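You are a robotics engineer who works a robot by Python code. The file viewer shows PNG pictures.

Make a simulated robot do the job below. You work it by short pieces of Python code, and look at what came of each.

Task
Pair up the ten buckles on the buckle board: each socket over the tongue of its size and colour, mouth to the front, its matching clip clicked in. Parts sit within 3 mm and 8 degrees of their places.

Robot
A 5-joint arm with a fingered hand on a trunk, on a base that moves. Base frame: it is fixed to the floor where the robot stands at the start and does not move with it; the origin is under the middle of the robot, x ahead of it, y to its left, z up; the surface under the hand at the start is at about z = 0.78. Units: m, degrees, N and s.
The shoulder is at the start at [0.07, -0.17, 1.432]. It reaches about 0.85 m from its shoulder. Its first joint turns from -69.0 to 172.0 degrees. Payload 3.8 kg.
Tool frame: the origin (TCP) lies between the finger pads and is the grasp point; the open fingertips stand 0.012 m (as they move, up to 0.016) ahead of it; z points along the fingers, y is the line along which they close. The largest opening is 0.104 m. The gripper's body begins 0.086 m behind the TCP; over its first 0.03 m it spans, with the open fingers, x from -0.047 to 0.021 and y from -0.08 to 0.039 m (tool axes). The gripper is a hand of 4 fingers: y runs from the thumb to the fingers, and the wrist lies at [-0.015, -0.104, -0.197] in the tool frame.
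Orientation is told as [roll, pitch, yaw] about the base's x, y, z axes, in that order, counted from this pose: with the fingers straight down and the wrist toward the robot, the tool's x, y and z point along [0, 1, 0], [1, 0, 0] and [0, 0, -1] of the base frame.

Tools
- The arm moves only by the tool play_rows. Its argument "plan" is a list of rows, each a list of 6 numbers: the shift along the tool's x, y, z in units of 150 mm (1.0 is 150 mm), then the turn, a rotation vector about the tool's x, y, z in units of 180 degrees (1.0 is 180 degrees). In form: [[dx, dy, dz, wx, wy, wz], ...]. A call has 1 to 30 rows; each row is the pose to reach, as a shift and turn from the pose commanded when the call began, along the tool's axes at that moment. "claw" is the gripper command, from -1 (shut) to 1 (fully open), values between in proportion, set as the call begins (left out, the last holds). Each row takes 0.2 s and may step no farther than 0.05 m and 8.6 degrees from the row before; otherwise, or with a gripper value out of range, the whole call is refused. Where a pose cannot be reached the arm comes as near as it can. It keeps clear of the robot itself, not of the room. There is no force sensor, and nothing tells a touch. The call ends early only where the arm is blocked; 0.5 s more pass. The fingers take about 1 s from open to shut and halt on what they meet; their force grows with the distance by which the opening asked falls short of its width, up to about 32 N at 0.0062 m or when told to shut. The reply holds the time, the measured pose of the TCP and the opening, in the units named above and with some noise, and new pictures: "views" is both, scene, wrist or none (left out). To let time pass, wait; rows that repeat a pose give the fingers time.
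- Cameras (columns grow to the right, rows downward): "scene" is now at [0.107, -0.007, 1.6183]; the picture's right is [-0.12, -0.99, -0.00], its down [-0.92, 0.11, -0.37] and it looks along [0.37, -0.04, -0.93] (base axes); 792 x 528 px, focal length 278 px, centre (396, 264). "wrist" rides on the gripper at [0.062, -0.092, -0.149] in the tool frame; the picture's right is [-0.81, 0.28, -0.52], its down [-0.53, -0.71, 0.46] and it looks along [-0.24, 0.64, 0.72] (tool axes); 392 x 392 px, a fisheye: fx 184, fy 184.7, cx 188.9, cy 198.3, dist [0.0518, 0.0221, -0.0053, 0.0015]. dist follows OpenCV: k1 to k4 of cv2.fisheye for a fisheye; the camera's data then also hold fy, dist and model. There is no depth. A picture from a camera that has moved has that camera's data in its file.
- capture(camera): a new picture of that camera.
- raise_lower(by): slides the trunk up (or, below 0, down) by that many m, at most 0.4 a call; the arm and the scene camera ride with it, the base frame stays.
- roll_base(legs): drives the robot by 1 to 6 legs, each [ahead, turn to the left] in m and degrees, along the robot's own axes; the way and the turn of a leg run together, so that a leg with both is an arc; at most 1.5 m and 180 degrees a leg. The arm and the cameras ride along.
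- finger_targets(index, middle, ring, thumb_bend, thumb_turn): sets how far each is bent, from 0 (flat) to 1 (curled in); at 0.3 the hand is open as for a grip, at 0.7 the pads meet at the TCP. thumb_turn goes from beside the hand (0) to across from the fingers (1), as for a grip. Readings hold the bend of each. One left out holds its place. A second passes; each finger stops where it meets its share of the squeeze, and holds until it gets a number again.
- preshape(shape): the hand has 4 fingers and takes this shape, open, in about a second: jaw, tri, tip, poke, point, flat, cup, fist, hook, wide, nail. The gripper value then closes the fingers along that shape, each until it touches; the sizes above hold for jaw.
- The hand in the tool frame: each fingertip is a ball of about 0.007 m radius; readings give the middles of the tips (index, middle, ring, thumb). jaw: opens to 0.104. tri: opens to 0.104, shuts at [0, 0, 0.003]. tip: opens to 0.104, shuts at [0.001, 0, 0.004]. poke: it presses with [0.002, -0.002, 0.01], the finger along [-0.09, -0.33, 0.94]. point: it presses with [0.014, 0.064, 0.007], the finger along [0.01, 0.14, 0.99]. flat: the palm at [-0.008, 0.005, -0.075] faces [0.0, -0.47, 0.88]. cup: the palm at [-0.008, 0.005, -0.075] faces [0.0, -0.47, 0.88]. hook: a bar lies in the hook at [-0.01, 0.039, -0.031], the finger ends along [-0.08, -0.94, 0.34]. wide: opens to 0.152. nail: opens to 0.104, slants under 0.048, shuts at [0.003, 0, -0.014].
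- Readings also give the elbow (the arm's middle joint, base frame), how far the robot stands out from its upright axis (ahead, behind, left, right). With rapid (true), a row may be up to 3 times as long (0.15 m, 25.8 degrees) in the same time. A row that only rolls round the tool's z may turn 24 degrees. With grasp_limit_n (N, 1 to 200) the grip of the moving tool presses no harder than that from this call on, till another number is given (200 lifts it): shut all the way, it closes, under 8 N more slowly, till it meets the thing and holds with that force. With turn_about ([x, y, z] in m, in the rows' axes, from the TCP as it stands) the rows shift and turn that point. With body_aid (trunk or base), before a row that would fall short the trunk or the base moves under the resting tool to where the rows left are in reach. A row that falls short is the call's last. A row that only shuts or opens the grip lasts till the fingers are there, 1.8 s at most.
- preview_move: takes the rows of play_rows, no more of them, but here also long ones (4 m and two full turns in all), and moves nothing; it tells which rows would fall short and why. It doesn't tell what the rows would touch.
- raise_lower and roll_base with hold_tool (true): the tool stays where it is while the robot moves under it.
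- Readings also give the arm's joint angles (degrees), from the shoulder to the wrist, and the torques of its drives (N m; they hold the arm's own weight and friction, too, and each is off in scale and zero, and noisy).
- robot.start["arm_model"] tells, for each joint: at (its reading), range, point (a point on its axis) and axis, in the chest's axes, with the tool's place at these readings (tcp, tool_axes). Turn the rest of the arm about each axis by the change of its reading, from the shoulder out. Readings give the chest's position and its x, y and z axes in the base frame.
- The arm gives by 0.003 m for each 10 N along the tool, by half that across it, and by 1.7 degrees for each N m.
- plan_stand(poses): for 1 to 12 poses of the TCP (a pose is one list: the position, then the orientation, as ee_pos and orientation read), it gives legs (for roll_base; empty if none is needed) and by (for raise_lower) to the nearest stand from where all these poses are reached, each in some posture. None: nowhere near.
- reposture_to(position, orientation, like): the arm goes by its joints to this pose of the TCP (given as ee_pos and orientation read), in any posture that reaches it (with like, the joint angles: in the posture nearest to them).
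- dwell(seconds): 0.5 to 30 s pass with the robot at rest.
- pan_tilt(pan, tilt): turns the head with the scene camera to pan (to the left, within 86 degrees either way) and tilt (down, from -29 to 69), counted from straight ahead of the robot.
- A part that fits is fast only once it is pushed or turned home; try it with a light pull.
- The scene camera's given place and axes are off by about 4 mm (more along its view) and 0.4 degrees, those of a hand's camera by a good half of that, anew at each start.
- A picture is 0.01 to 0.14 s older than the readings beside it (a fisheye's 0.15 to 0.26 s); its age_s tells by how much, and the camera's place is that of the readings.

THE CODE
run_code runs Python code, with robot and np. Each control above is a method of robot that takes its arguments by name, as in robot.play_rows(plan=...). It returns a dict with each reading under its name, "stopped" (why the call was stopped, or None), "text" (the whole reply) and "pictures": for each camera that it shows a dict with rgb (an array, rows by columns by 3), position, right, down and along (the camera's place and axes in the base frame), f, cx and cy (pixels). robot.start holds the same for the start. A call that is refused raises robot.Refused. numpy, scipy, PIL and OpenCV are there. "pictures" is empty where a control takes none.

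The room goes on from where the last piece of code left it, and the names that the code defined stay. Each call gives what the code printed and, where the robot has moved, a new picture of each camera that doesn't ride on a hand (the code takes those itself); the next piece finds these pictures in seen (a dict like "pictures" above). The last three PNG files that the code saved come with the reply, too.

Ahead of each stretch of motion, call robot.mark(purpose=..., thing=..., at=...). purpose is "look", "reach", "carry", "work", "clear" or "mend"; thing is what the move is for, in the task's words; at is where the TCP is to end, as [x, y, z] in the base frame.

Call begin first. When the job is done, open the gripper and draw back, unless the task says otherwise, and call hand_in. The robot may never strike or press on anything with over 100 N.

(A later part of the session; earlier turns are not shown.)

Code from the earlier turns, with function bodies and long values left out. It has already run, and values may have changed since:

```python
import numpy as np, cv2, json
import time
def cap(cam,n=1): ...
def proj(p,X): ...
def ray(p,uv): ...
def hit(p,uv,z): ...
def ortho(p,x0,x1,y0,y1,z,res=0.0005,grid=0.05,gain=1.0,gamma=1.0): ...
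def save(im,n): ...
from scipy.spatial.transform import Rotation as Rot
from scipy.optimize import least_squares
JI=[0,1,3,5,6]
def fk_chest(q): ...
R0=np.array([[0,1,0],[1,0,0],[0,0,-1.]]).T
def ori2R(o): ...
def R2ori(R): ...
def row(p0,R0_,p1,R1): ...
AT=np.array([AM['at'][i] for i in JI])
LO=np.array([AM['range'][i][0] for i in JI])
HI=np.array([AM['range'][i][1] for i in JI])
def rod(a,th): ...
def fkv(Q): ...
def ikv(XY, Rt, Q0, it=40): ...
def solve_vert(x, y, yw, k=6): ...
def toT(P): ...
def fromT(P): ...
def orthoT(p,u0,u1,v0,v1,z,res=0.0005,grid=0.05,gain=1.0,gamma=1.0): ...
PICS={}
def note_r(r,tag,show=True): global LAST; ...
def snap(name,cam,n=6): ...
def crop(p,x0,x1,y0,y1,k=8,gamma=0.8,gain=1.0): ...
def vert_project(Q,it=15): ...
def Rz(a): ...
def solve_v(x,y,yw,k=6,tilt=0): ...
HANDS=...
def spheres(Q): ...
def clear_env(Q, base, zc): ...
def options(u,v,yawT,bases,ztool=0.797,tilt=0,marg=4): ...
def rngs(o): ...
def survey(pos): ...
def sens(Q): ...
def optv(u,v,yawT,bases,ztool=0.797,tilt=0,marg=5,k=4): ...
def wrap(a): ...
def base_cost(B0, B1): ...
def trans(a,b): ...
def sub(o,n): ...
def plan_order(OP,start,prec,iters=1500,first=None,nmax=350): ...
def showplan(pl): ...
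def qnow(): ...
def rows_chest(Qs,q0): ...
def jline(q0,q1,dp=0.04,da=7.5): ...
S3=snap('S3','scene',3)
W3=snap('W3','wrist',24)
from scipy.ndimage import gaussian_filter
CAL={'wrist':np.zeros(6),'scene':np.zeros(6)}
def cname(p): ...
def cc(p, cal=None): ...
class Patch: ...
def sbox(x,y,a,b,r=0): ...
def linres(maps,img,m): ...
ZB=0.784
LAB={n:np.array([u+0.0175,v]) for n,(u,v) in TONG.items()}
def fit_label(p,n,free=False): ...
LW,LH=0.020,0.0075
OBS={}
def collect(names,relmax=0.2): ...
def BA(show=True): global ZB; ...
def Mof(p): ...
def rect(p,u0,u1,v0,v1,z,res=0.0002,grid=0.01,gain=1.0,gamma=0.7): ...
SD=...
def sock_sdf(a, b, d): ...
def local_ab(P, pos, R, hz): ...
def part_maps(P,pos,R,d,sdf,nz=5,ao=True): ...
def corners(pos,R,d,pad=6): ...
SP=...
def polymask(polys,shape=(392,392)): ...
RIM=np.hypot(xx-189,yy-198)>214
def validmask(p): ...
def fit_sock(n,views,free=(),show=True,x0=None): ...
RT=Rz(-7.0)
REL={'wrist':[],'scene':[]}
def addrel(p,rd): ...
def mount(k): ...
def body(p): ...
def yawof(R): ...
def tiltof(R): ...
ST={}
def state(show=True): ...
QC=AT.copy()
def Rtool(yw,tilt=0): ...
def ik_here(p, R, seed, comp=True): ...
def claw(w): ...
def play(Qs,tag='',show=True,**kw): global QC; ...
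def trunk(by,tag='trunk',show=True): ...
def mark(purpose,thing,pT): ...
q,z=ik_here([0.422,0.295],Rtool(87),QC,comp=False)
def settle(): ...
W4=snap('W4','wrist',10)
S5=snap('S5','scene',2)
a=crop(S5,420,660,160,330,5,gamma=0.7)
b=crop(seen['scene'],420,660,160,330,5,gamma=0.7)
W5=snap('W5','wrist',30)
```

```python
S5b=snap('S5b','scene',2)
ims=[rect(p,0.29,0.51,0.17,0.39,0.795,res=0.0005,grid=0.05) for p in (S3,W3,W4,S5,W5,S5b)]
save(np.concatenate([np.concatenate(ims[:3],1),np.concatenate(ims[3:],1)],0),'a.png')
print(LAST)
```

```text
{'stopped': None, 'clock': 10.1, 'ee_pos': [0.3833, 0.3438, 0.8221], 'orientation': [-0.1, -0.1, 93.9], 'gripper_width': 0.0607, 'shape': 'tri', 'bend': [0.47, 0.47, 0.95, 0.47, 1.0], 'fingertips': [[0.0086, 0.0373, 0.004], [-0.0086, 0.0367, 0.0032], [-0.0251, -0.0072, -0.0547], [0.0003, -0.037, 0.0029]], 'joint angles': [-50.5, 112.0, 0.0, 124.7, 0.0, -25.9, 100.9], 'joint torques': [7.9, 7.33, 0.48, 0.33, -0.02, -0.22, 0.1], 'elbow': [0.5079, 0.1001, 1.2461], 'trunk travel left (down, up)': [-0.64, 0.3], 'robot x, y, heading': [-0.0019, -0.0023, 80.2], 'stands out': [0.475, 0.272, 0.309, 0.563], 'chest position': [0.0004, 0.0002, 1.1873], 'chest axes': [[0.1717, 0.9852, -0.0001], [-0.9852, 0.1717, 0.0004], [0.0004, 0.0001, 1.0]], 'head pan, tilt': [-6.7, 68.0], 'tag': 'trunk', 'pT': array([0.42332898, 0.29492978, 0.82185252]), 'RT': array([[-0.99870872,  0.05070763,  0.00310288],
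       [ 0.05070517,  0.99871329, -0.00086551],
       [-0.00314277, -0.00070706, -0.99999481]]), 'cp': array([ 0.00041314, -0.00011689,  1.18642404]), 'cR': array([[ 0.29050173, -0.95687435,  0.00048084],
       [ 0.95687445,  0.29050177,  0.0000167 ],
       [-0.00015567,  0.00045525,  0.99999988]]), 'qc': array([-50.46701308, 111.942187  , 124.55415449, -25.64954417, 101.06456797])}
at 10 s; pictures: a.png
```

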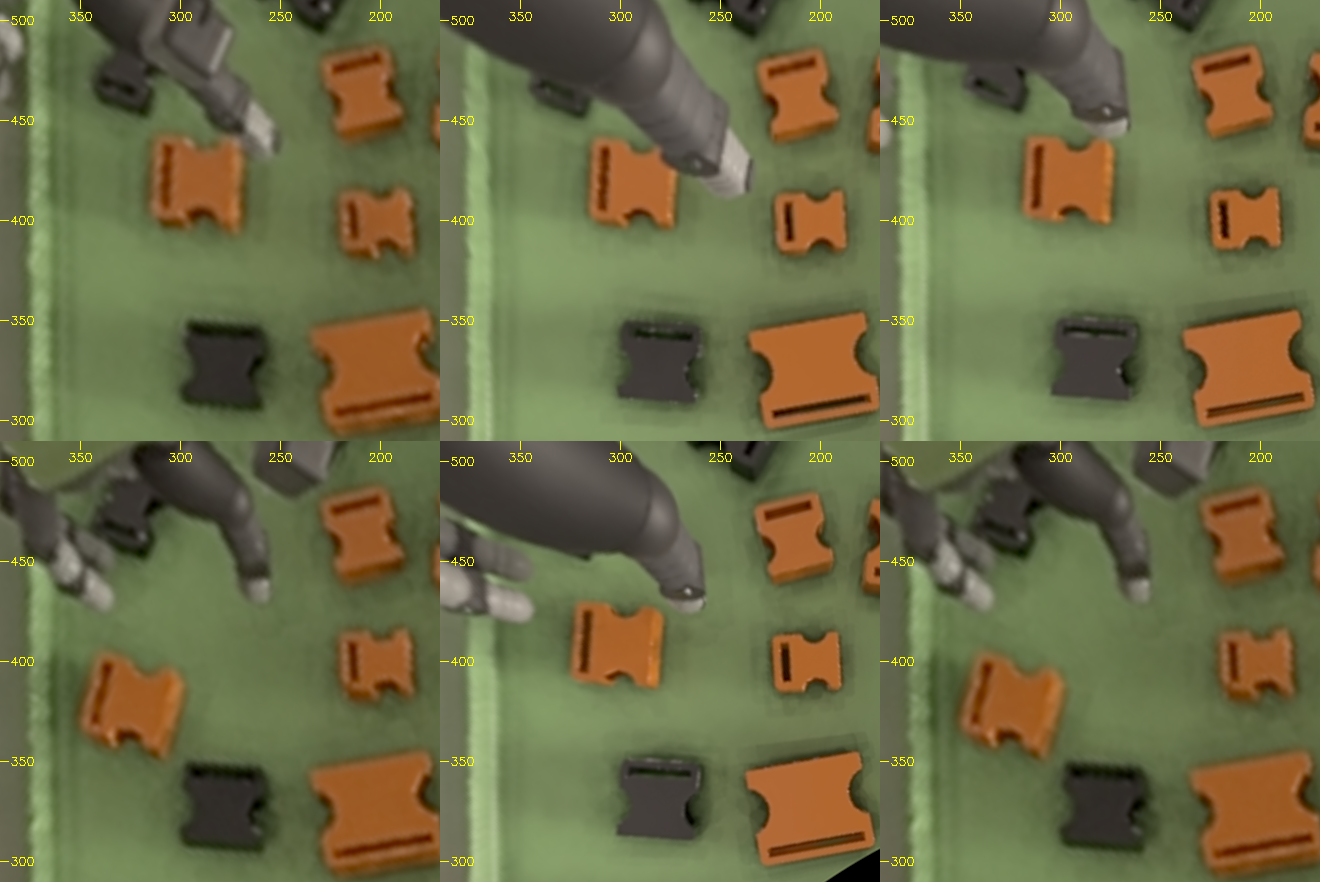

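```python
r=robot.dwell(seconds=0.5);note_r(r,'dwell',False);state()
W6=snap('W6','wrist',12);S6=snap('S6','scene',2)
ims=[rect(p,0.29,0.51,0.17,0.39,0.795,res=0.0003,grid=0.02) for p in (S6,W6)]
save(np.concatenate(ims,1),'a.png')
```

```text
tcp [423.4 294.6 822.2] yaw 87.07 tilt [-0.2  -0.01] | base [ 0.4 -0.2 73.1] zc 1187.1 | err [ 1.1  0.1 -0.1] [-0.01 -0.19  0.14]
at 11 s; pictures: scene, a.png
```

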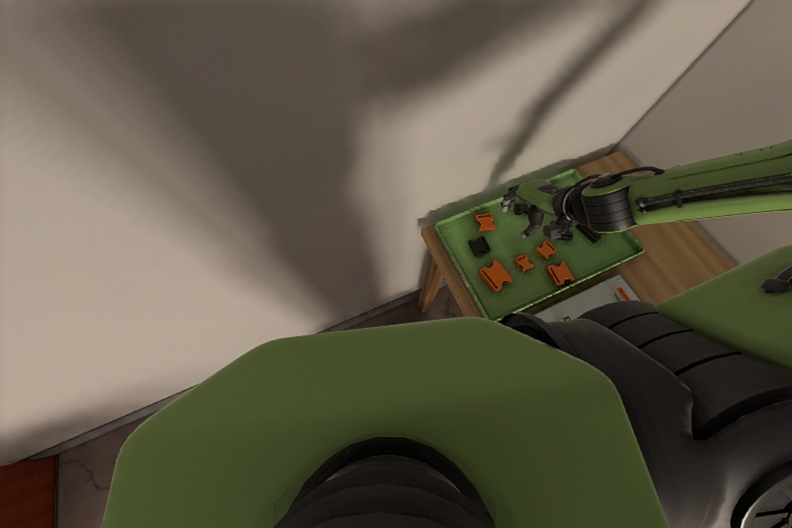

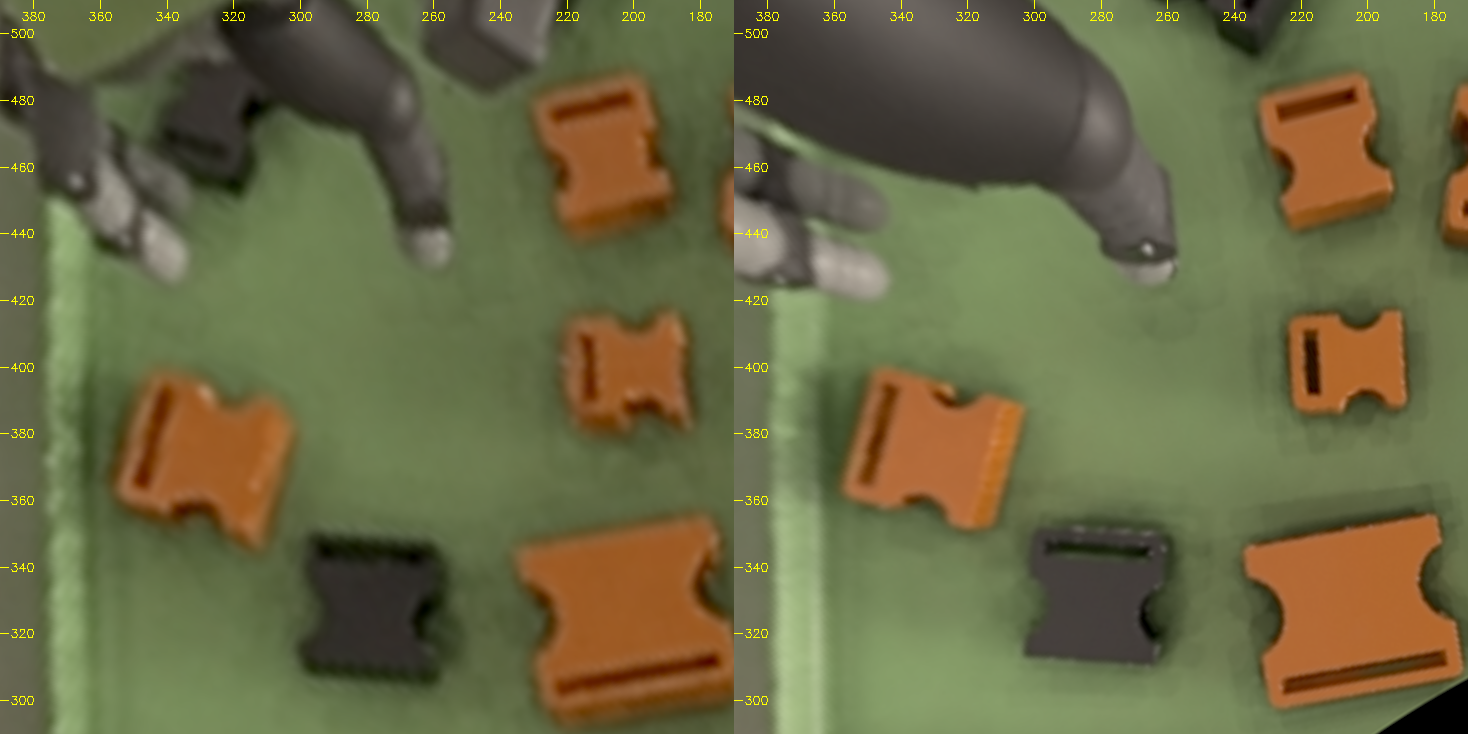

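```python
HM60=polymask([[(163,270),(168,260),(190,254),(196,232),(203,218),(196,217),(192,209),(184,212),(181,203),(188,187),(207,170),(226,155),(245,148),(392,160),(392,392),(310,330),(268,270),(254,249),(215,283),(198,284),(192,288),(168,283)]])
for nm in ['W4','W5','W6']: PICS[nm]['mask']=HM60|RIM|(polymask([[(160,268),(192,252),(196,290),(166,287)]]))
def fit_part(sdf,d0,pos,R,views,free=(),perview=False,dof='uvp',margin=2.5,show=None,fs=6,iters=2):
    # views: list of corrected cameras. dof letters: u v z (table axes), p yaw, a b tilts about the part's axes
    Ps=[]
    for c in views:
        P=Patch(c,corners(pos,R,d0))
        if not P.ok: continue
        P.valid=validmask(c)[P.y0:P.y1,P.x0:P.x1];Ps.append(P)
    nv=len(Ps);k=len(dof);npose=k*(nv if perview else 1)
    x=np.r_[np.zeros(npose),[d0[f] for f in free]].astype(float)
    def un(x,i):
        g=dict(zip(dof,x[k*i:k*i+k] if perview else x[:k]));dd=dict(d0);dd.update(zip(free,x[npose:]))
        Rr=Rz(g.get('p',0.))@R@Rot.from_rotvec([g.get('a',0),g.get('b',0),0],degrees=True).as_matrix()
        return pos+np.array([g.get('u',0),g.get('v',0),g.get('z',0)])/1e3,Rr,dd
    for it in range(iters):
        for i,P in enumerate(Ps): P.m=P.valid&(part_maps(P,*un(x,i),sdf)[1]<max(margin+(1.5 if it<iters-1 else 0),1.6*P.px*1e3));P.key=None
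        def f(x):
            out=[]
            for i,P in enumerate(Ps):
                if P.m.sum()<30: continue
                key=np.r_[x[k*i:k*i+k] if perview else x[:k],x[npose:]].tobytes()
                if P.key is None: P.key={}
                if key not in P.key: P.key[key]=linres(part_maps(P,*un(x,i),sdf)[0],P.img,P.m)[0].ravel()
                out.append(P.key[key])
            return np.concatenate(out)
        sol=least_squares(lambda y:f(y-100),x+100,diff_step=4e-4,loss='soft_l1',f_scale=fs,max_nfev=14,xtol=2e-5,ftol=1e-4);x=sol.x-100
    res=[un(x,i) for i in range(nv if perview else 1)];rms=np.sqrt((sol.fun**2).mean())
    if show: print(show,[((a*1e3).round(1).tolist(),round(float(np.degrees(np.arctan2(b[1,0],b[0,0]))),1)) for a,b,_ in res],{f:round(float(res[0][2][f]),2) for f in free},'rms %.1f'%rms)
    fit_part.Ps=Ps;fit_part.un=lambda i:un(x,i);fit_part.sdf=sdf;fit_part.rms=rms
    return res
def fitview(k=8,gamma=0.7):
    ims=[]
    for i,P in enumerate(fit_part.Ps):
        maps,_=part_maps(P,*fit_part.un(i),fit_part.sdf);r,co=linres(maps,P.img,P.m)
        mod=np.stack(maps,-1)@co;mod[~P.m]=P.img[~P.m]*0.5
        im=np.concatenate([P.img,mod],0);im=255*(np.clip(im,0,255)/255)**gamma
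        ims.append(cv2.resize(im,None,fx=k,fy=k,interpolation=cv2.INTER_CUBIC))
    H=max(i.shape[0] for i in ims);return np.concatenate([np.pad(i,((0,H-i.shape[0]),(0,4),(0,0))) for i in ims],1)
SP['O32']=np.array([0.3795,0.3465,-107]);ZT=0.783
t=time.time()
for n,vs in [('O20',['W2','W4','W6']),('O25',['W2','W4','W6']),('O32',['W6']),('O38',['W3','W4','W6']),('O50',['W3','W6'])]:
    d=SD[int(n[1:])];u,v,ph=SP[n]
    res=fit_part(sock_sdf,d,np.array([u,v,ZT]),Rz(ph),[cc(PICS[a]) for a in vs],free=('L','W','h','an','rn','dn','s0','sw','sl'),perview=True,show=n)
    if n=='O25': save(fitview(),'a.png')
    if n=='O32': save(fitview(),'b.png')
print(time.time()-t)
```

```text
O20 [([401.6, 217.0, 783.0], -87.6), ([401.3, 218.3, 783.0], -86.6), ([402.2, 216.9, 783.0], -86.6)] {'L': 34.26, 'W': 28.28, 'h': 8.35, 'an': 12.62, 'rn': 7.23, 'dn': 5.46, 's0': 6.21, 'sw': 4.35, 'sl': 19.72} rms 6.8
O25 [([480.6, 212.4, 783.0], -167.5), ([479.0, 216.9, 783.0], -166.3), ([480.0, 215.5, 783.0], -166.3)] {'L': 36.2, 'W': 33.68, 'h': 10.43, 'an': 13.78, 'rn': 8.48, 'dn': 6.04, 's0': 5.6, 'sw': 4.95, 'sl': 24.96} rms 7.2
O32 [([380.2, 349.9, 783.0], -105.3)] {'L': 41.61, 'W': 40.72, 'h': 7.97, 'an': 19.07, 'rn': 12.31, 'dn': 7.83, 's0': 5.77, 'sw': 5.17, 'sl': 32.29} rms 7.3
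O38 [([442.2, 152.7, 783.0], -5.3), ([444.0, 155.0, 783.0], -5.3), ([444.5, 153.7, 783.0], -5.4)] {'L': 42.3, 'W': 45.65, 'h': 14.94, 'an': 17.16, 'rn': 10.28, 'dn': 7.29, 's0': 6.29, 'sw': 4.61, 'sl': 36.9} rms 7.0
O50 [([307.3, 200.1, 783.0], 10.0), ([309.8, 201.2, 783.0], 10.1)] {'L': 47.75, 'W': 57.42, 'h': 16.43, 'an': 20.08, 'rn': 12.26, 'dn': 8.7, 's0': 6.02, 'sw': 4.6, 'sl': 48.38} rms 5.6
62.33035087585449
at 11 s; pictures: a.png, b.png
```

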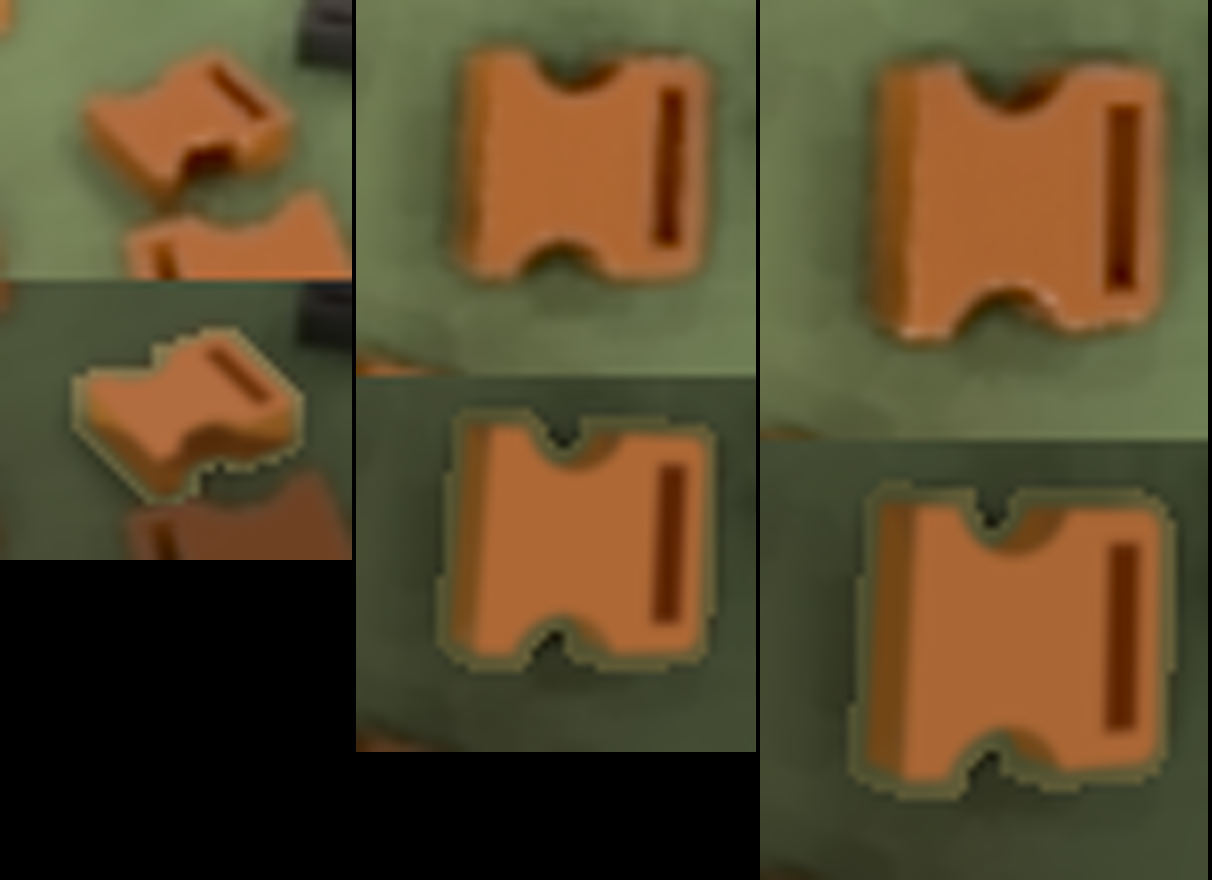

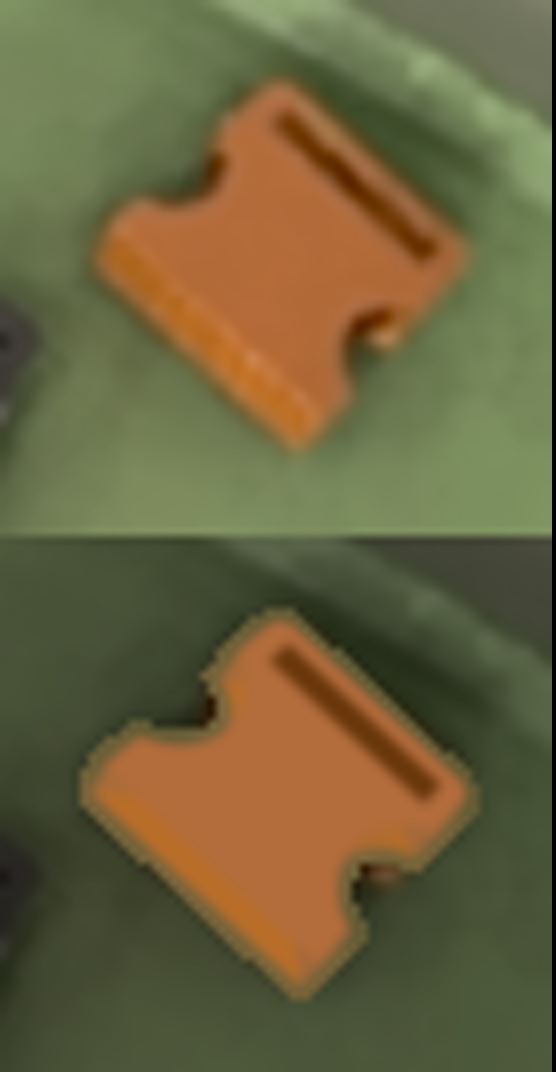

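```python
def part_maps(P,pos,R,d,sdf,nz=6,ao=True):
    P.dl=P.d@R;h=d['h']
    a1,b1=local_ab(P,pos,R,h/1e3);a0,b0=local_ab(P,pos,R,0.)
    top,slot=sdf(a1,b1,d);ct=P.cov(top/1e3);cl=P.cov(slot/1e3)
    sil=top;prev=ct;ae=np.zeros_like(top);be=np.zeros_like(top)
    for t in np.linspace(1,0,nz)[1:]:
        a=a0+t*(a1-a0);b=b0+t*(b1-b0);bot=sdf(a,b,d)[0];sil=np.minimum(sil,bot);cs=P.cov(sil/1e3)
        w=cs-prev;prev=cs;ae+=w*(a+0.5/(nz-1)*(a1-a0));be+=w*(b+0.5/(nz-1)*(b1-b0))
    side=cs-ct;ae/=side+1e-9;be/=side+1e-9
    maps=[ct*(1-cl),ct*cl,1-cs]+[side*w for w in sdf.classes(ae,be,d)]
    if ao: maps.append((1-cs)*np.exp(-np.maximum(sil if ao=='air' else bot,0)/4))
    return [P.down(m) for m in maps],P.down(sil,False)
def sock_cls(a,b,d):
    sg=lambda x:0.5+0.5*np.tanh(x/0.7)
    ea=np.maximum(a-(d['L']-d['s0']),-d['s0']-a);eb=np.abs(b)-d['W']/2
    hw=np.sqrt(max(d['rn']**2-(d['rn']-d['dn'])**2,1))
    nt=sg(hw-np.abs(a-(d['L']-d['s0']-d['an'])));end=sg(ea-eb)*(1-nt)
    return [nt,end,(1-nt-end)]
sock_sdf.classes=sock_cls
def setdims():
    for s_,d in SD.items():
        d.update(L=24.9+0.475*s_,W=s_+8.3,h=6.5+0.15*s_,an=7.6+0.25*s_,rn=4+0.17*s_,dn=3.2+0.11*s_,s0=6.2,sw=4.4,sl=s_)
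setdims()
t=time.time()
for n,vs in [('O20',['W2','W4','W6']),('O25',['W2','W4','W6']),('O32',['W6']),('O38',['W3','W4','W6']),('O50',['W3','W6'])]:
    d=SD[int(n[1:])];u,v,ph=SP[n]
    res=fit_part(sock_sdf,d,np.array([u,v,ZT]),Rz(ph),[cc(PICS[a]) for a in vs],free=('L','W','h','an','rn','dn','s0','sw','sl'),perview=True,show=n)
    if n=='O20': save(fitview(6),'a.png')
print(time.time()-t)
```

```text
O20 [([401.8, 215.6, 783.0], -87.5), ([400.9, 218.2, 783.0], -86.6), ([401.8, 216.8, 783.0], -86.5)] {'L': 34.06, 'W': 28.14, 'h': 9.55, 'an': 12.19, 'rn': 6.91, 'dn': 5.15, 's0': 6.18, 'sw': 4.31, 'sl': 19.49} rms 6.6
O25 [([481.1, 211.7, 783.0], -167.6), ([479.5, 217.0, 783.0], -166.6), ([480.4, 215.6, 783.0], -166.5)] {'L': 32.69, 'W': 33.35, 'h': 10.67, 'an': 13.15, 'rn': 8.31, 'dn': 5.63, 's0': 1.67, 'sw': 6.27, 'sl': 24.8} rms 8.7
O32 [([379.7, 346.5, 783.0], -105.4)] {'L': 38.33, 'W': 39.87, 'h': 12.28, 'an': 13.97, 'rn': 8.96, 'dn': 6.66, 's0': 5.53, 'sw': 5.02, 'sl': 31.48} rms 6.8
O38 [([444.1, 151.5, 783.0], -5.2), ([445.5, 154.0, 783.0], -5.2), ([446.4, 152.5, 783.0], -5.2)] {'L': 42.96, 'W': 46.26, 'h': 11.23, 'an': 17.54, 'rn': 10.45, 'dn': 7.12, 's0': 6.25, 'sw': 4.7, 'sl': 37.59} rms 5.8
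O50 [([307.2, 200.0, 783.0], 10.0), ([309.4, 201.1, 783.0], 10.1)] {'L': 48.02, 'W': 57.83, 'h': 15.13, 'an': 20.13, 'rn': 12.34, 'dn': 8.73, 's0': 6.07, 'sw': 4.64, 'sl': 48.71} rms 5.6
63.0277373790741
at 11 s; pictures: a.png
```

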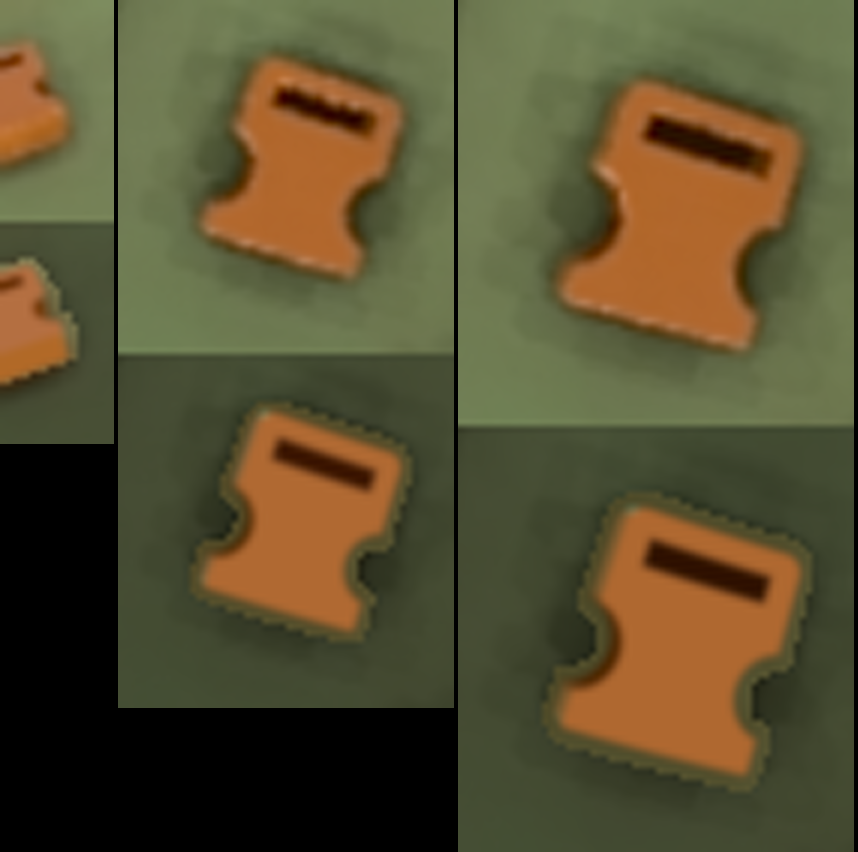

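```python
def setdims():
    for s_,d in SD.items():
        d.update(L=24.6+0.48*s_,W=s_+8.2,h=6.5+0.15*s_,an=7.2+0.26*s_,rn=3.6+0.175*s_,dn=2.8+0.118*s_,s0=6.2,sw=4.4,sl=s_-0.4)
setdims()
FOBS={};FEAT={}
def obs_sock(n,nm,key=None):
    d=SD[int(n[1:])];u,v,ph=SP[n];c=cc(PICS[nm])
    pos,R,_=fit_part(sock_sdf,d,np.array([u,v,ZT]),Rz(ph),[c])[0]
    X=pos+R@np.array([d['L']/2-d['s0'],0,d['h']])/1e3;key=key or 's'+n
    FOBS[nm,key]=dict(uv=proj(c,X),sig=0.2);FEAT.setdefault(key,X.copy());return pos,R
DP={}
def BA(show=True,sp=0.0003,sr=0.0005):
    global ZB
    from scipy.sparse import lil_matrix
    ln=list(LAB);fn=list(FEAT);pn=sorted(set(k[0] for k in list(OBS)+list(FOBS)))
    o1=13+2*len(ln);o2=o1+3*len(fn)
    x0=np.r_[CAL['wrist'],CAL['scene'],ZB,np.concatenate([LAB[n] for n in ln]),np.ravel([FEAT[n] for n in fn]),np.ravel([DP.get(n,np.zeros(6)) for n in pn])]
    per=[]
    for nm in pn:
        keys=[(nm,n) for n in ln if (nm,n) in OBS]+[(nm,n) for n in fn if (nm,n) in FOBS]
        idx=np.array([[13+2*ln.index(n),14+2*ln.index(n),12] if n in LAB else [o1+3*fn.index(n)+j for j in range(3)] for _,n in keys])
        ob=[OBS.get(k) or FOBS[k] for k in keys]
        per.append((keys,idx,np.array([o['uv'] for o in ob]),np.array([o.get('sig',0.12) for o in ob])[:,None]))
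    prs=np.r_[[0.0025]*3,[0.004]*3,[0.005]*3,[0.007]*3];x=x0.copy()
    for it in range(6):
        Hs=np.zeros((len(x),len(x)));g=np.zeros(len(x));allr=[]
        Hs[range(12),range(12)]+=1/prs**2;g[:12]+=x[:12]/prs**2
        pw=np.tile([1/sp**2]*3+[1/sr**2]*3,len(pn));ii=np.arange(o2,len(x));Hs[ii,ii]+=pw;g[ii]+=pw*x[ii]
        for i,nm in enumerate(pn):
            keys,idx,uv,sig=per[i];p=PICS[nm];co=0 if cname(p)=='wrist' else 6
            cal=x[co:co+6]+x[o2+6*i:o2+6*i+6];X=x[idx];c=cc(p,cal);u0=proj(c,X);r=(u0-uv)/sig;allr.append(u0-uv)
            w=1/np.sqrt(1+(r**2).sum(1)/4)
            Jc=np.stack([(proj(cc(p,cal+1e-6*e),X)-u0)/1e-6 for e in np.eye(6)],-1)/sig[...,None]
            Jx=np.stack([(proj(c,X+1e-6*e)-u0)/1e-6 for e in np.eye(3)],-1)/sig[...,None]
            for j in range(len(keys)):
                J=np.concatenate([Jc[j],Jc[j],Jx[j]],1);ids=np.r_[co+np.arange(6),o2+6*i+np.arange(6),idx[j]]
                Hs[np.ix_(ids,ids)]+=w[j]*J.T@J;g[ids]+=w[j]*J.T@r[j]
        Hs+=np.eye(len(x))*1e2;x=x-np.linalg.solve(Hs,g)
    sd=np.sqrt(np.diag(np.linalg.inv(Hs)))
    CAL['wrist']=x[:6];CAL['scene']=x[6:12];ZB=x[12]
    for i,n in enumerate(ln): LAB[n]=x[13+2*i:15+2*i]
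    for i,n in enumerate(fn): FEAT[n]=x[o1+3*i:o1+3*i+3]
    for i,n in enumerate(pn): DP[n]=x[o2+6*i:o2+6*i+6]
    if show:
        print('wrist',(x[:6]*1e3).round(2),'sd',(sd[:6]*1e3).round(2));print('scene',(x[6:12]*1e3).round(2),'ZB %.4f +- %.4f'%(ZB,sd[12]))
        print(' '.join('%s:%d:%.2f:%.1f'%(nm,len(r),np.sqrt(np.mean(r**2)),np.linalg.norm(DP[nm][:3])*1e3) for nm,r in list(zip(pn,allr))[-25:]))
    return [(k,a.round(1).tolist()) for pe,r in zip(per,allr) for k,a in zip(pe[0],r) if np.abs(a).max()>0.5]
t=time.time()
for n,vs in [('O20',['W3','W4','W6','S1','S2','S3','S6']),('O25',['W2','W3','W4','W6','S1','S2','S3','S6']),('O38',['W3','W4','W6','S1','S2','S3','S6']),('O50',['W3','W4','W6','S1','S2','S3','S6']),('B32',['W3','W4','W6','S1','S2','S3','S6']),('B38',['W2','W3','W4','W6','S1','S2']),('B50',['W2','W3','W4','W6','S1','S2'])]:
    for nm in vs: pos,R=obs_sock(n,nm)
print(BA());print({k:(v*1e3).round(1).tolist() for k,v in FEAT.items()});print(time.time()-t)
```

```text
wrist [-1.36 -4.15  2.27  8.33 -4.61 -6.95] sd [1.3  1.25 1.76 1.47 1.61 1.64]
scene [  4.56   2.33  -3.61   1.2   -9.38 -11.  ] ZB 0.7937 +- 0.0023
S0:10:0.06:0.3 S1:17:0.06:0.2 S2:15:0.05:0.1 S3:5:0.08:0.2 S6:5:0.06:0.1 W0:8:0.07:0.3 W1:6:0.18:0.7 W2:11:0.08:1.0 W3:7:0.11:0.8 W4:7:0.08:0.8 W6:7:0.08:0.6
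[]
{'sO20': [396.2, 206.3, 795.2], 'sO25': [461.8, 213.6, 795.3], 'sO38': [455.9, 152.3, 796.4], 'sO50': [320.8, 203.8, 798.0], 'sB32': [324.9, 281.8, 796.2], 'sB38': [523.8, 242.0, 797.7], 'sB50': [595.4, 219.1, 798.6]}
29.9428448677063
at 11 s; pictures: none, as the robot has not moved
```

```python
ZT=0.786
def hand_low(Q):
    P,R,_,_=fkv(Q)
    pts=np.array([[0.01,0.04,0.004,0.009],[-0.01,0.04,0.004,0.009],[0,-0.04,0.004,0.009],[0.035,0,0.008,0.006],[-0.035,0,0.008,0.006],[-0.012,0.0,-0.08,0.06],[-0.015,-0.08,-0.16,0.07],[0.062,-0.095,-0.155,0.04],[0,0.05,-0.05,0.03]])
    return (P[:,None,2]+np.einsum('nj,kj->nk',R[:,2],pts[:,:3])-pts[:,3]).min(1)
def resample(Q,dp=0.04,da=7.5,ease=True):
    from scipy.interpolate import CubicSpline
    Qd=CubicSpline(np.linspace(0,1,len(Q)),Q,bc_type='natural')(np.linspace(0,1,301)) if len(Q)>2 else Q[0]+np.linspace(0,1,301)[:,None]*(Q[1]-Q[0])
    P,R,_,_=fkv(Qd)
    ds=np.maximum(np.maximum(np.linalg.norm(np.diff(P,axis=0),axis=1)/dp,np.degrees(Rot.from_matrix(R[:-1].transpose(0,2,1)@R[1:]).magnitude())/da),np.abs(np.diff(Qd,axis=0)).max(1)/11)
    S=np.r_[0,np.cumsum(ds)];n=max(1,int(np.ceil(S[-1]+(1 if ease and S[-1]>1.5 else 0))))
    st=np.ones(n)
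    if ease and S[-1]>1.5: st[0]=st[-1]=0.5
    tt=np.cumsum(st)/st.sum()*S[-1]
    return np.stack([np.interp(tt,S,Qd[:,k]) for k in range(5)],1)
def arm_path(q0,q1,base,zc,zmin,N=10):
    T=np.linspace(0,1,N+2)[:,None];Q0=q0+T*(q1-q0)
    lo=min(zmin,zc+hand_low(q0)[0],zc+hand_low(q1)[0])
    def bad(Q): return np.maximum(0,lo-zc-hand_low(Q)),np.maximum(0,0.025-clear_env(Q,np.tile(base,(len(Q),1)),zc))
    a,b=bad(Q0[1:-1])
    if a.max()<0.001 and b.max()<=0 and np.abs(q1-q0).max()<30: return resample(np.array([q0,q1]))
    def f(x):
        Q=np.vstack([q0,x.reshape(N,5),q1]);a,b=bad(Q[1:-1]);P,R,_,_=fkv(Q)
        return np.r_[np.diff(Q,axis=0).ravel()/10,np.diff(P,axis=0).ravel()/0.04,np.diff(Q,2,axis=0).ravel()/5,a/0.001,b/0.001]
    sol=least_squares(f,np.clip(Q0[1:-1],LO+2.1,HI-2.1).ravel(),bounds=(np.tile(LO+2,N),np.tile(HI-2,N)),max_nfev=60)
    return resample(np.vstack([q0,sol.x.reshape(N,5),q1]))
def path_info(Qs,base=None,zc=None):
    base=ST['base'] if base is None else base;zc=ST['cp'][2] if zc is None else zc
    return 'rows %d low %.3f wall %.3f'%(len(Qs),zc+hand_low(Qs).min(),clear_env(Qs,np.tile(base,(len(Qs),1)),zc).min())
def sock_centre(n):
    u,v,ph=SP[n];d=SD[int(n[1:])];return np.array([u,v])+(d['L']/2-d['s0'])/1e3*np.array([np.cos(np.radians(ph)),np.sin(np.radians(ph))])
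def locate_sock(n,c,show=True):
    d=SD[int(n[1:])];u,v,ph=SP[n]
    pos,R,_=fit_part(sock_sdf,d,np.array([u,v,ZT]),Rz(ph),[c],iters=3)[0]
    SP[n]=np.array([pos[0],pos[1],np.degrees(np.arctan2(R[1,0],R[0,0]))])
    if show: print(n,'slot',(SP[n]*[1e3,1e3,1]).round(1),'centre',(sock_centre(n)*1e3).round(1),'rms %.1f'%fit_part.rms)
for n in ['O20','O25','O38','O50','B32','B38','B50']:
    d=SD[int(n[1:])];ph=np.radians(SP[n][2]);SP[n][:2]=FEAT['s'+n][:2]-(d['L']/2-d['s0'])/1e3*np.array([np.cos(ph),np.sin(ph)]);locate_sock(n,cc(W6))
locate_sock('O32',cc(W6))
q,z=ik_here(sock_centre('O20'),Rtool(SP['O20'][2]+180),QC);Qs=arm_path(QC,q,ST['base'],ST['cp'][2],0.81);print(q.round(1),z,path_info(Qs))
print(robot.preview_move(plan=rows_chest(Qs,QC))['text'])
```

```text
O20 slot [396.  217.  -85.8] centre [396.8 206.1] rms 7.2
O25 slot [ 473.8  216.4 -165.6] centre [462.  213.4] rms 6.5
O38 slot [440.7 153.4  -3.9] centre [455.9 152.4] rms 5.7
O50 slot [304.1 200.3  10.6] centre [321.9 203.6] rms 6.3
B32 slot [339.5 280.6 176.9] centre [325.8 281.4] rms 5.9
B38 slot [516.4 228.6  59.8] centre [524.  241.8] rms 4.1
B50 slot [576.9 214.8  12.9] centre [594.6 218.8] rms 4.3
O32 slot [ 372.7  345.8 -104.7] centre [369.2 332.4] rms 7.9
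[-55.5  87.3 125.  -22.4  70.3] 0.7545977526882788 rows 4 low 0.741 wall 0.060
every row is in reach
fingertips at the last pose, as now bent (base frame): [[0.352, 0.287, 0.751], [0.369, 0.29, 0.75], [0.394, 0.25, 0.809], [0.375, 0.216, 0.751]]
at 11 s; pictures: scene
```

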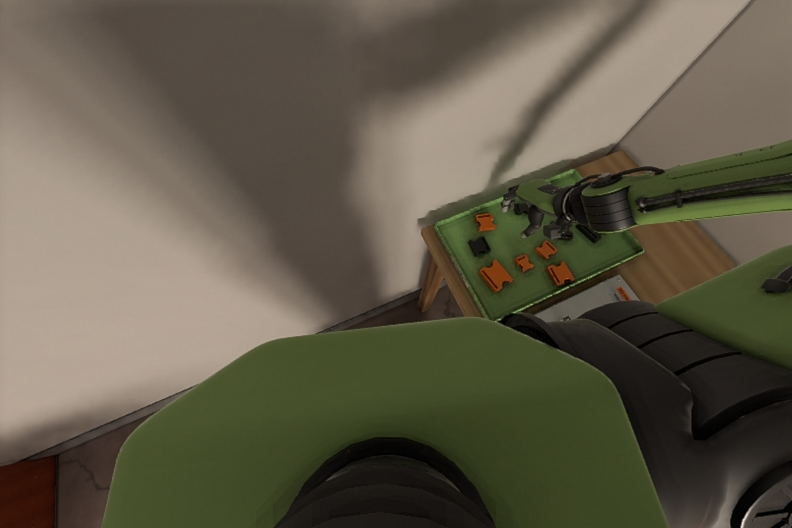

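```python
BPOLY=np.array([(0.275,0.2),(0.16,0.312),(-0.275,0.312),(-0.275,-0.25),(0.135,-0.25),(0.275,-0.105)])
LEGS=np.array([(u,v) for u in(0.268,0.31) for v in(-0.515,-0.56,-0.6,-0.645,0.315,0.36,-1.26,-1.3)])
def base_clear(B):
    B=np.atleast_2d(B);H=np.radians(B[:,2]);c,s_=np.cos(H)[:,None],np.sin(H)[:,None]
    du=LEGS[None,:,0]-B[:,:1];dv=LEGS[None,:,1]-B[:,1:2];x=c*du+s_*dv;y=-s_*du+c*dv
    E=np.roll(BPOLY,-1,0)-BPOLY;Nn=np.c_[E[:,1],-E[:,0]]/np.linalg.norm(E,axis=1)[:,None]
    d=(x[...,None]*Nn[:,0]+y[...,None]*Nn[:,1]-(BPOLY*Nn).sum(1)).max(2).min(1)
    v=B[:,1:2]+s_*BPOLY[:,0]+c*BPOLY[:,1]
    return np.minimum(np.minimum(d,0.39-v.max(1)),0.065-B[:,0])
GB=np.array([(u,v,h) for u in np.arange(-0.16,0.041,0.04) for v in np.arange(-0.72,0.031,0.03) for h in np.arange(-22,131,5)])
GB=GB[base_clear(GB)>0.015];print(len(GB),base_clear(ST['base']))
SP['B25'][:2]+=[-0.003,0.003];SP['B20'][:2]+=[-0.003,0.003]
TOFF=0.016
def tong(n): return LAB[n]-[TOFF,0]
def sock_opts(names):
    OP={}
    for n in names:
        u,v=sock_centre(n);ph=SP[n][2];tu,tv=tong(n);d=SD[int(n[1:])];txt=n
        for g in ([90,270] if n=='O32' else [0,180]):
            a=optv(u,v,ph+180+g,GB);b=optv(tu-(d['L']/2-d['s0'])/1e3,tv,g,GB,ztool=0.805);OP[n,g]=(a,b)
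            txt+=' | g%d %d > %d'%(g,len(a['b']),len(b['b']))
        print(txt)
    return OP
OP=sock_opts(list(SP))
start=dict(b=ST['base'][None],q=QC[None],zc=np.array([ST['cp'][2]-0.025]))
c,PLAN=plan_order(OP,start,[('B38','O25')],iters=1500,first='O20');print(c);showplan(PLAN)
```

```text
3914 [0.06461533]
B50 | g0 0 > 495 | g180 193 > 5
B25 | g0 254 > 394 | g180 0 > 38
B38 | g0 0 > 337 | g180 351 > 41
B20 | g0 0 > 522 | g180 0 > 3
O25 | g0 381 > 441 | g180 3 > 5
O38 | g0 25 > 532 | g180 333 > 0
O32 | g90 0 > 841 | g270 0 > 33
O20 | g0 674 > 374 | g180 28 > 39
B32 | g0 218 > 519 | g180 118 > 0
O50 | g0 36 > 382 | g180 295 > 29
Traceback (most recent call last):
  File "code32", line 27, in <module>
    c,PLAN=plan_order(OP,start,[('B38','O25')],iters=1500,first='O20');print(c);showplan(PLAN)
           ~~~~~~~~~~^^^^^^^^^^^^^^^^^^^^^^^^^^^^^^^^^^^^^^^^^^^^^^^^^
  File "code13", line 28, in plan_order
    PK[n]=cat(aa);PL[n]=cat(bb);IN[n]=trans(PK[n],PL[n])+1000*(PK[n]['g'][:,None]!=PL[n]['g'][None])
          ~~~^^^^
  File "code13", line 27, in <lambda>
    cat=lambda L:dict({k:np.concatenate([o[k] for o in L]) for k in L[0]},g=np.concatenate([np.full(len(o['c']),i) for o,i in zip(L,gs)]))
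                                                                    ~^^^
IndexError: list index out of range
at 11 s; pictures: none, as the robot has not moved
```

```python
def edge_line(p,pts,half=5):
    g=cv2.GaussianBlur(p['rgb'].mean(2).astype(np.float32),(0,0),0.8);out=[]
    a,b=np.array(pts,float);d=(b-a)/np.linalg.norm(b-a);n=np.array([-d[1],d[0]]);ts=np.arange(-half,half,0.1)
    for t in np.linspace(0,1,15):
        X=(a+t*(b-a))+ts[:,None]*n;v=cv2.remap(g,X[None,:,0].astype(np.float32),X[None,:,1].astype(np.float32),cv2.INTER_CUBIC)[0]
        out.append(X[np.argmax(np.abs(np.gradient(gaussian_filter(v,3))))])
    return np.array(out)
A=[];bb=[]
for nm,pts in [('S0',[(75,5),(230,184)]),('S1',[(70,4),(198,146)]),('S2',[(332,5),(351,98)]),('S3',[(750,4),(615,150)]),('W2',[(163,4),(140,55)])]:
    c=cc(PICS[nm]);d=ray(c,edge_line(PICS[nm],pts));an=np.arctan2(d[:,1],d[:,0]);a=np.median(an);print(nm,np.degrees(a).round(2),np.degrees(an.std()).round(2),c['position'].round(3))
    n=np.array([-np.sin(a),np.cos(a)]);A.append(n);bb.append(n@c['position'][:2])
x=np.linalg.lstsq(np.array(A),np.array(bb),rcond=None)[0];print(x,np.array(A)@x-bb)
print({n:(v*1e3).round(1).tolist() for n,v in LAB.items()})
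```

```text
S0 30.55 0.05 [ 0.101 -0.024  1.621]
S1 30.57 0.02 [ 0.101 -0.024  1.42 ]
S2 27.48 0.02 [0.099 0.029 1.421]
S3 21.88 0.04 [0.041 0.095 1.421]
W2 47.24 0.06 [ 0.376 -0.098  1.031]
[0.85835889 0.42349155] [-0.00000912  0.00012266 -0.00003682 -0.00004698 -0.00003166]
{'O25': [552.8, 56.3], 'B50': [554.2, -19.0], 'B20': [555.5, -92.0], 'O38': [556.2, -158.3], 'B32': [557.6, -231.3], 'B38': [408.5, 47.3], 'O20': [409.6, -19.8], 'O32': [410.3, -83.7], 'B25': [411.6, -150.1], 'O50': [412.4, -225.1]}
at 11 s; pictures: none, as the robot has not moved
```

```python
WALL=[0.409,0.0166]
def spheres(Q):
    P,R,pts,axs=fkv(Q)
    C=[P[:,None]+np.einsum('nij,kj->nki',R,HANDS[:,:3])];rad=list(HANDS[:,3])
    for a,b,r0,r1 in [(1,2,0.075,0.078),(2,3,0.06,0.05)]:
        for t in np.linspace(0,1,5): C.append((pts[:,a]*(1-t)+pts[:,b]*t)[:,None]);rad.append(r0+(r1-r0)*t)
    return np.concatenate(C,1),np.array(rad),P,R
def clear_env(Q,base,zc,which=False):
    C,rad,P,R=spheres(np.atleast_2d(Q));base=np.atleast_2d(base);H=np.radians(base[:,2])[:,None]
    u=base[:,:1]+np.cos(H)*C[...,0]-np.sin(H)*C[...,1];v=base[:,1:2]+np.sin(H)*C[...,0]+np.cos(H)*C[...,1];z=C[...,2]+np.reshape(zc,(-1,1))
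    d=np.minimum(WALL[0]+WALL[1]*u-v,0.858-u)
    ds=np.sqrt(np.maximum(0,0.63-u)**2+np.maximum(0,v+0.72)**2+np.maximum(0,z-1.12)**2)
    return (np.minimum(d,ds)-rad).round(3) if which else (np.minimum(d,ds)-rad).min(1)
def bang():
    L=np.array([LAB[n] for n in LAB]);b=L[:,0]>0.5
    return -np.degrees(np.arctan(np.mean([np.polyfit(L[m,1],L[m,0],1)[0] for m in(b,~b)])))
BANG=bang();print(BANG)
def fit_label(p,n,free=False,c=None):
    c=cc(p) if c is None else c;u,v=LAB[n];ca,sa=np.cos(np.radians(BANG)),np.sin(np.radians(BANG))
    X=np.array([[u+a*0.012,v+b*0.025,ZB] for a in(-1,1) for b in(-1,1)])
    if ((X-c['position'])@c['along']).min()<0.03: return None
    uv=proj(c,X);h,w=c['rgb'].shape[:2]
    if uv.min()<1 or uv[:,0].max()>w-2 or uv[:,1].max()>h-2: return None
    P=Patch(c,X)
    if not P.ok: return None
    U,V=P.plane(ZB);U,V=ca*(U-u)+sa*(V-v),-sa*(U-u)+ca*(V-v);Ud,Vd=P.down(U,False),P.down(V,False)
    valid=validmask(p)[P.y0:P.y1,P.x0:P.x1]
    x=np.array([0,0,LH*1e3,LW*1e3])
    for it in range(2):
        m0=(sbox(Ud-x[0]/1e3,Vd-x[1]/1e3,LH,LW)<max(0.0025,1.3*P.px));m=m0&valid
        if m.sum()<12 or m.sum()<0.93*m0.sum(): return None
        def f(y):
            xx=np.r_[y-100,x[len(y):]]/1e3
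            a=P.down(P.cov(sbox(U-xx[0],V-xx[1],xx[2],xx[3])));b=P.down(P.cov(sbox(U-xx[0],V-xx[1],0.0036,0.0168)))
            f.r,f.co=linres([np.ones_like(a),a,b],P.img,m);f.w=np.clip(1-1.6*b[m],0.15,1)[:,None] if f.w is None else f.w
            return (f.r*f.w).ravel()
        f.w=None;x0=x[:4 if free else 2];sol=least_squares(f,x0+100,diff_step=3e-4,max_nfev=25,loss='soft_l1',f_scale=8,xtol=2e-5);x[:len(x0)]=sol.x-100
        if np.abs(x[:2]).max()>12: return None
    f(sol.x);con=np.linalg.norm(f.co[1]);rel=np.sqrt((sol.fun**2).mean())/con
    return dict(uv=proj(c,np.array([u+(ca*x[0]-sa*x[1])/1e3,v+(sa*x[0]+ca*x[1])/1e3,ZB])),x=x,rel=rel,px=P.px)
def tong(n): return LAB[n]-TOFF*np.array([np.cos(np.radians(BANG)),np.sin(np.radians(BANG))])
collect(['S0','S1','S2','W0','W1','W2']);print(np.round([o['rel'] for o in OBS.values()],2));print(BA());BANG=bang()
OP=sock_opts(list(SP))
u,v=sock_centre('O32')
for tl in [-30,-20,-10,10,20,30]: print(tl,[len(optv(u,v,SP['O32'][2]+180+g,GB,tilt=tl)['b']) for g in(0,90,270)])
```

```text
0.8862835652477158
[0.14 0.05 0.04 0.16 0.05 0.05 0.09 0.12 0.05 0.16 0.1  0.05 0.04 0.1  0.05 0.05 0.09 0.13 0.04 0.16 0.1  0.05 0.05 0.06 0.1  0.14 0.06 0.15 0.11 0.04 0.04
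 0.16 0.05 0.14 0.04 0.15 0.06 0.03 0.18 0.05 0.06 0.16 0.08 0.04 0.04 0.05 0.07 0.11 0.05 0.18]
wrist [-1.35 -4.13  2.21  8.29 -4.7  -6.91] sd [1.3  1.25 1.76 1.47 1.61 1.64]
scene [  4.48   2.41  -3.54   1.3   -9.27 -11.06] ZB 0.7938 +- 0.0023
S0:10:0.06:0.2 S1:17:0.06:0.1 S2:15:0.05:0.1 S3:5:0.08:0.2 S6:5:0.06:0.1 W0:8:0.08:0.3 W1:6:0.18:0.7 W2:11:0.08:1.0 W3:7:0.11:0.8 W4:7:0.08:0.8 W6:7:0.08:0.7
[]
B50 | g0 0 > 494 | g180 193 > 5
B25 | g0 254 > 394 | g180 0 > 38
B38 | g0 0 > 336 | g180 351 > 41
B20 | g0 101 > 522 | g180 0 > 3
O25 | g0 381 > 442 | g180 3 > 5
O38 | g0 25 > 533 | g180 333 > 0
O32 | g90 159 > 841 | g270 0 > 32
O20 | g0 674 > 374 | g180 28 > 38
B32 | g0 218 > 520 | g180 118 > 0
O50 | g0 36 > 381 | g180 295 > 29
-30 [30, 518, 0]
-20 [37, 449, 0]
-10 [122, 308, 0]
10 [597, 0, 0]
20 [556, 0, 344]
30 [526, 0, 339]
at 11 s; pictures: none, as the robot has not moved
```

```python
c,PLAN=plan_order(OP,start,[('B38','O25')],iters=1500,first='O20');print(c);showplan(PLAN)
YC=np.array([[0.299,0.587,0.114],[-0.169,-0.331,0.5],[0.5,-0.419,-0.081]])
def test(nm,n):
    p=PICS[nm];c=cc(p,CAL[cname(p)]+DP[nm]);u,v=LAB[n];X=np.array([[u+a*0.012,v+b*0.025,ZB] for a in(-1,1) for b in(-1,1)])
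    P=Patch(c,X);U,V=P.plane(ZB);ca,sa=np.cos(np.radians(BANG)),np.sin(np.radians(BANG));U,V=ca*(U-u)+sa*(V-v),-sa*(U-u)+ca*(V-v)
    m=sbox(P.down(U,False),P.down(V,False),LH,LW)<max(0.003,2*P.px);out=[]
    for ch in (0,2):
        img=(P.img@YC.T)[...,ch:ch+1]
        def f(x):
            x=x-100;P.sig=abs(x[2]);a=P.down(P.cov(sbox(U-x[0]/1e3,V-x[1]/1e3,LH,LW)));b=P.down(P.cov(sbox(U-x[0]/1e3,V-x[1]/1e3,0.0036,0.0168)))
            return linres([np.ones_like(a),a,b],img,m)[0].ravel()
        s_=least_squares(f,np.array([0,0,0.6])+100,diff_step=3e-4);x=s_.x-100
        out.append((proj(c,np.array([u+x[0]/1e3,v+x[1]/1e3,ZB])),x[2],s_.fun.std()))
    print(nm,n,'shift',(out[1][0]-out[0][0]).round(2),'sig %.2f %.2f rms %.1f %.1f'%(out[0][1],out[1][1],out[0][2],out[1][2]))
for a in [('W2','O32'),('W2','O20'),('W2','O50'),('W1','O50'),('S1','O50'),('S2','O32')]: test(*a)
```

```text
118.4542236328125
O20 g 0 pick [-0.04 -0.15 83.  ] [-52. 104. 111. -15.  95.] zc 1.19 | place [-0.04 -0.15 83.  ] [-51.  53. 134. -92. 123.] zc 1.26
B25 g 0 pick [-0.04 -0.06 98.  ] [-57.  85.  73.  -4. 115.] zc 1.26 | place [-0.04 -0.27 83.  ] [-54.  56. 134. -91. 127.] zc 1.26
O50 g 180 pick [ -0.04  -0.27 103.  ] [  -3.   37.  102. -101.   94.] zc 1.26 | place [-0.04 -0.54 78.  ] [-60. 131.  92.  49.  39.] zc 1.16
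O32 g 90 pick [ 0.   -0.09 93.  ] [-56. 117.  91.  40.  56.] zc 1.16 | place [-0.04 -0.33 68.  ] [-50. 110. 127. -23.  92.] zc 1.17
B38 g 180 pick [ 0.04 -0.09 73.  ] [-60. 130. 115. -36. 141.] zc 1.18 | place [ 0.   -0.21 73.  ] [-60. 134. 105.  38.  37.] zc 1.17
O38 g 0 pick [ 0.04 -0.12 73.  ] [-59. 132.  98.  44.  39.] zc 1.15 | place [ 0.   -0.24 73.  ] [-40.  49. 108. -67. 106.] zc 1.34
B32 g 0 pick [  0.    -0.21 113.  ] [ -3.  34.  83. -96. 113.] zc 1.35 | place [ 0.   -0.33 68.  ] [-30.  44. 109. -72.  93.] zc 1.33
O25 g 0 pick [ 0.04 -0.09 98.  ] [-34.  44. 109. -79. 107.] zc 1.33 | place [ 0.04 -0.21 88.  ] [-23.  40. 101. -81. 103.] zc 1.35
B50 g 180 pick [ 0.04 -0.21 88.  ] [  8.  36.  69. -67.  73.] zc 1.33 | place [ 0.04 -0.24 63.  ] [-60. 140.  88.  58.  32.] zc 1.13
B20 g 0 pick [  0.04  -0.15 103.  ] [-58. 106.  68.  53.  57.] zc 1.17 | place [ 0.04 -0.18 73.  ] [-44.  52. 120. -77. 110.] zc 1.30
W2 O32 shift [ 1.37 -0.73] sig 2.53 1.20 rms 9.0 2.9
W2 O20 shift [ 0.61 -0.29] sig 0.77 1.22 rms 7.7 2.4
W2 O50 shift [ 1.86 -1.62] sig 3.28 1.21 rms 9.3 2.6
W1 O50 shift [ 1.28 -1.07] sig 2.28 1.16 rms 10.4 2.3
S1 O50 shift [-0.04 -0.29] sig 0.15 1.17 rms 9.5 1.1
S2 O32 shift [ 0.24 -0.98] sig 2.15 1.12 rms 10.2 0.9
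at 11 s; pictures: none, as the robot has not moved
```

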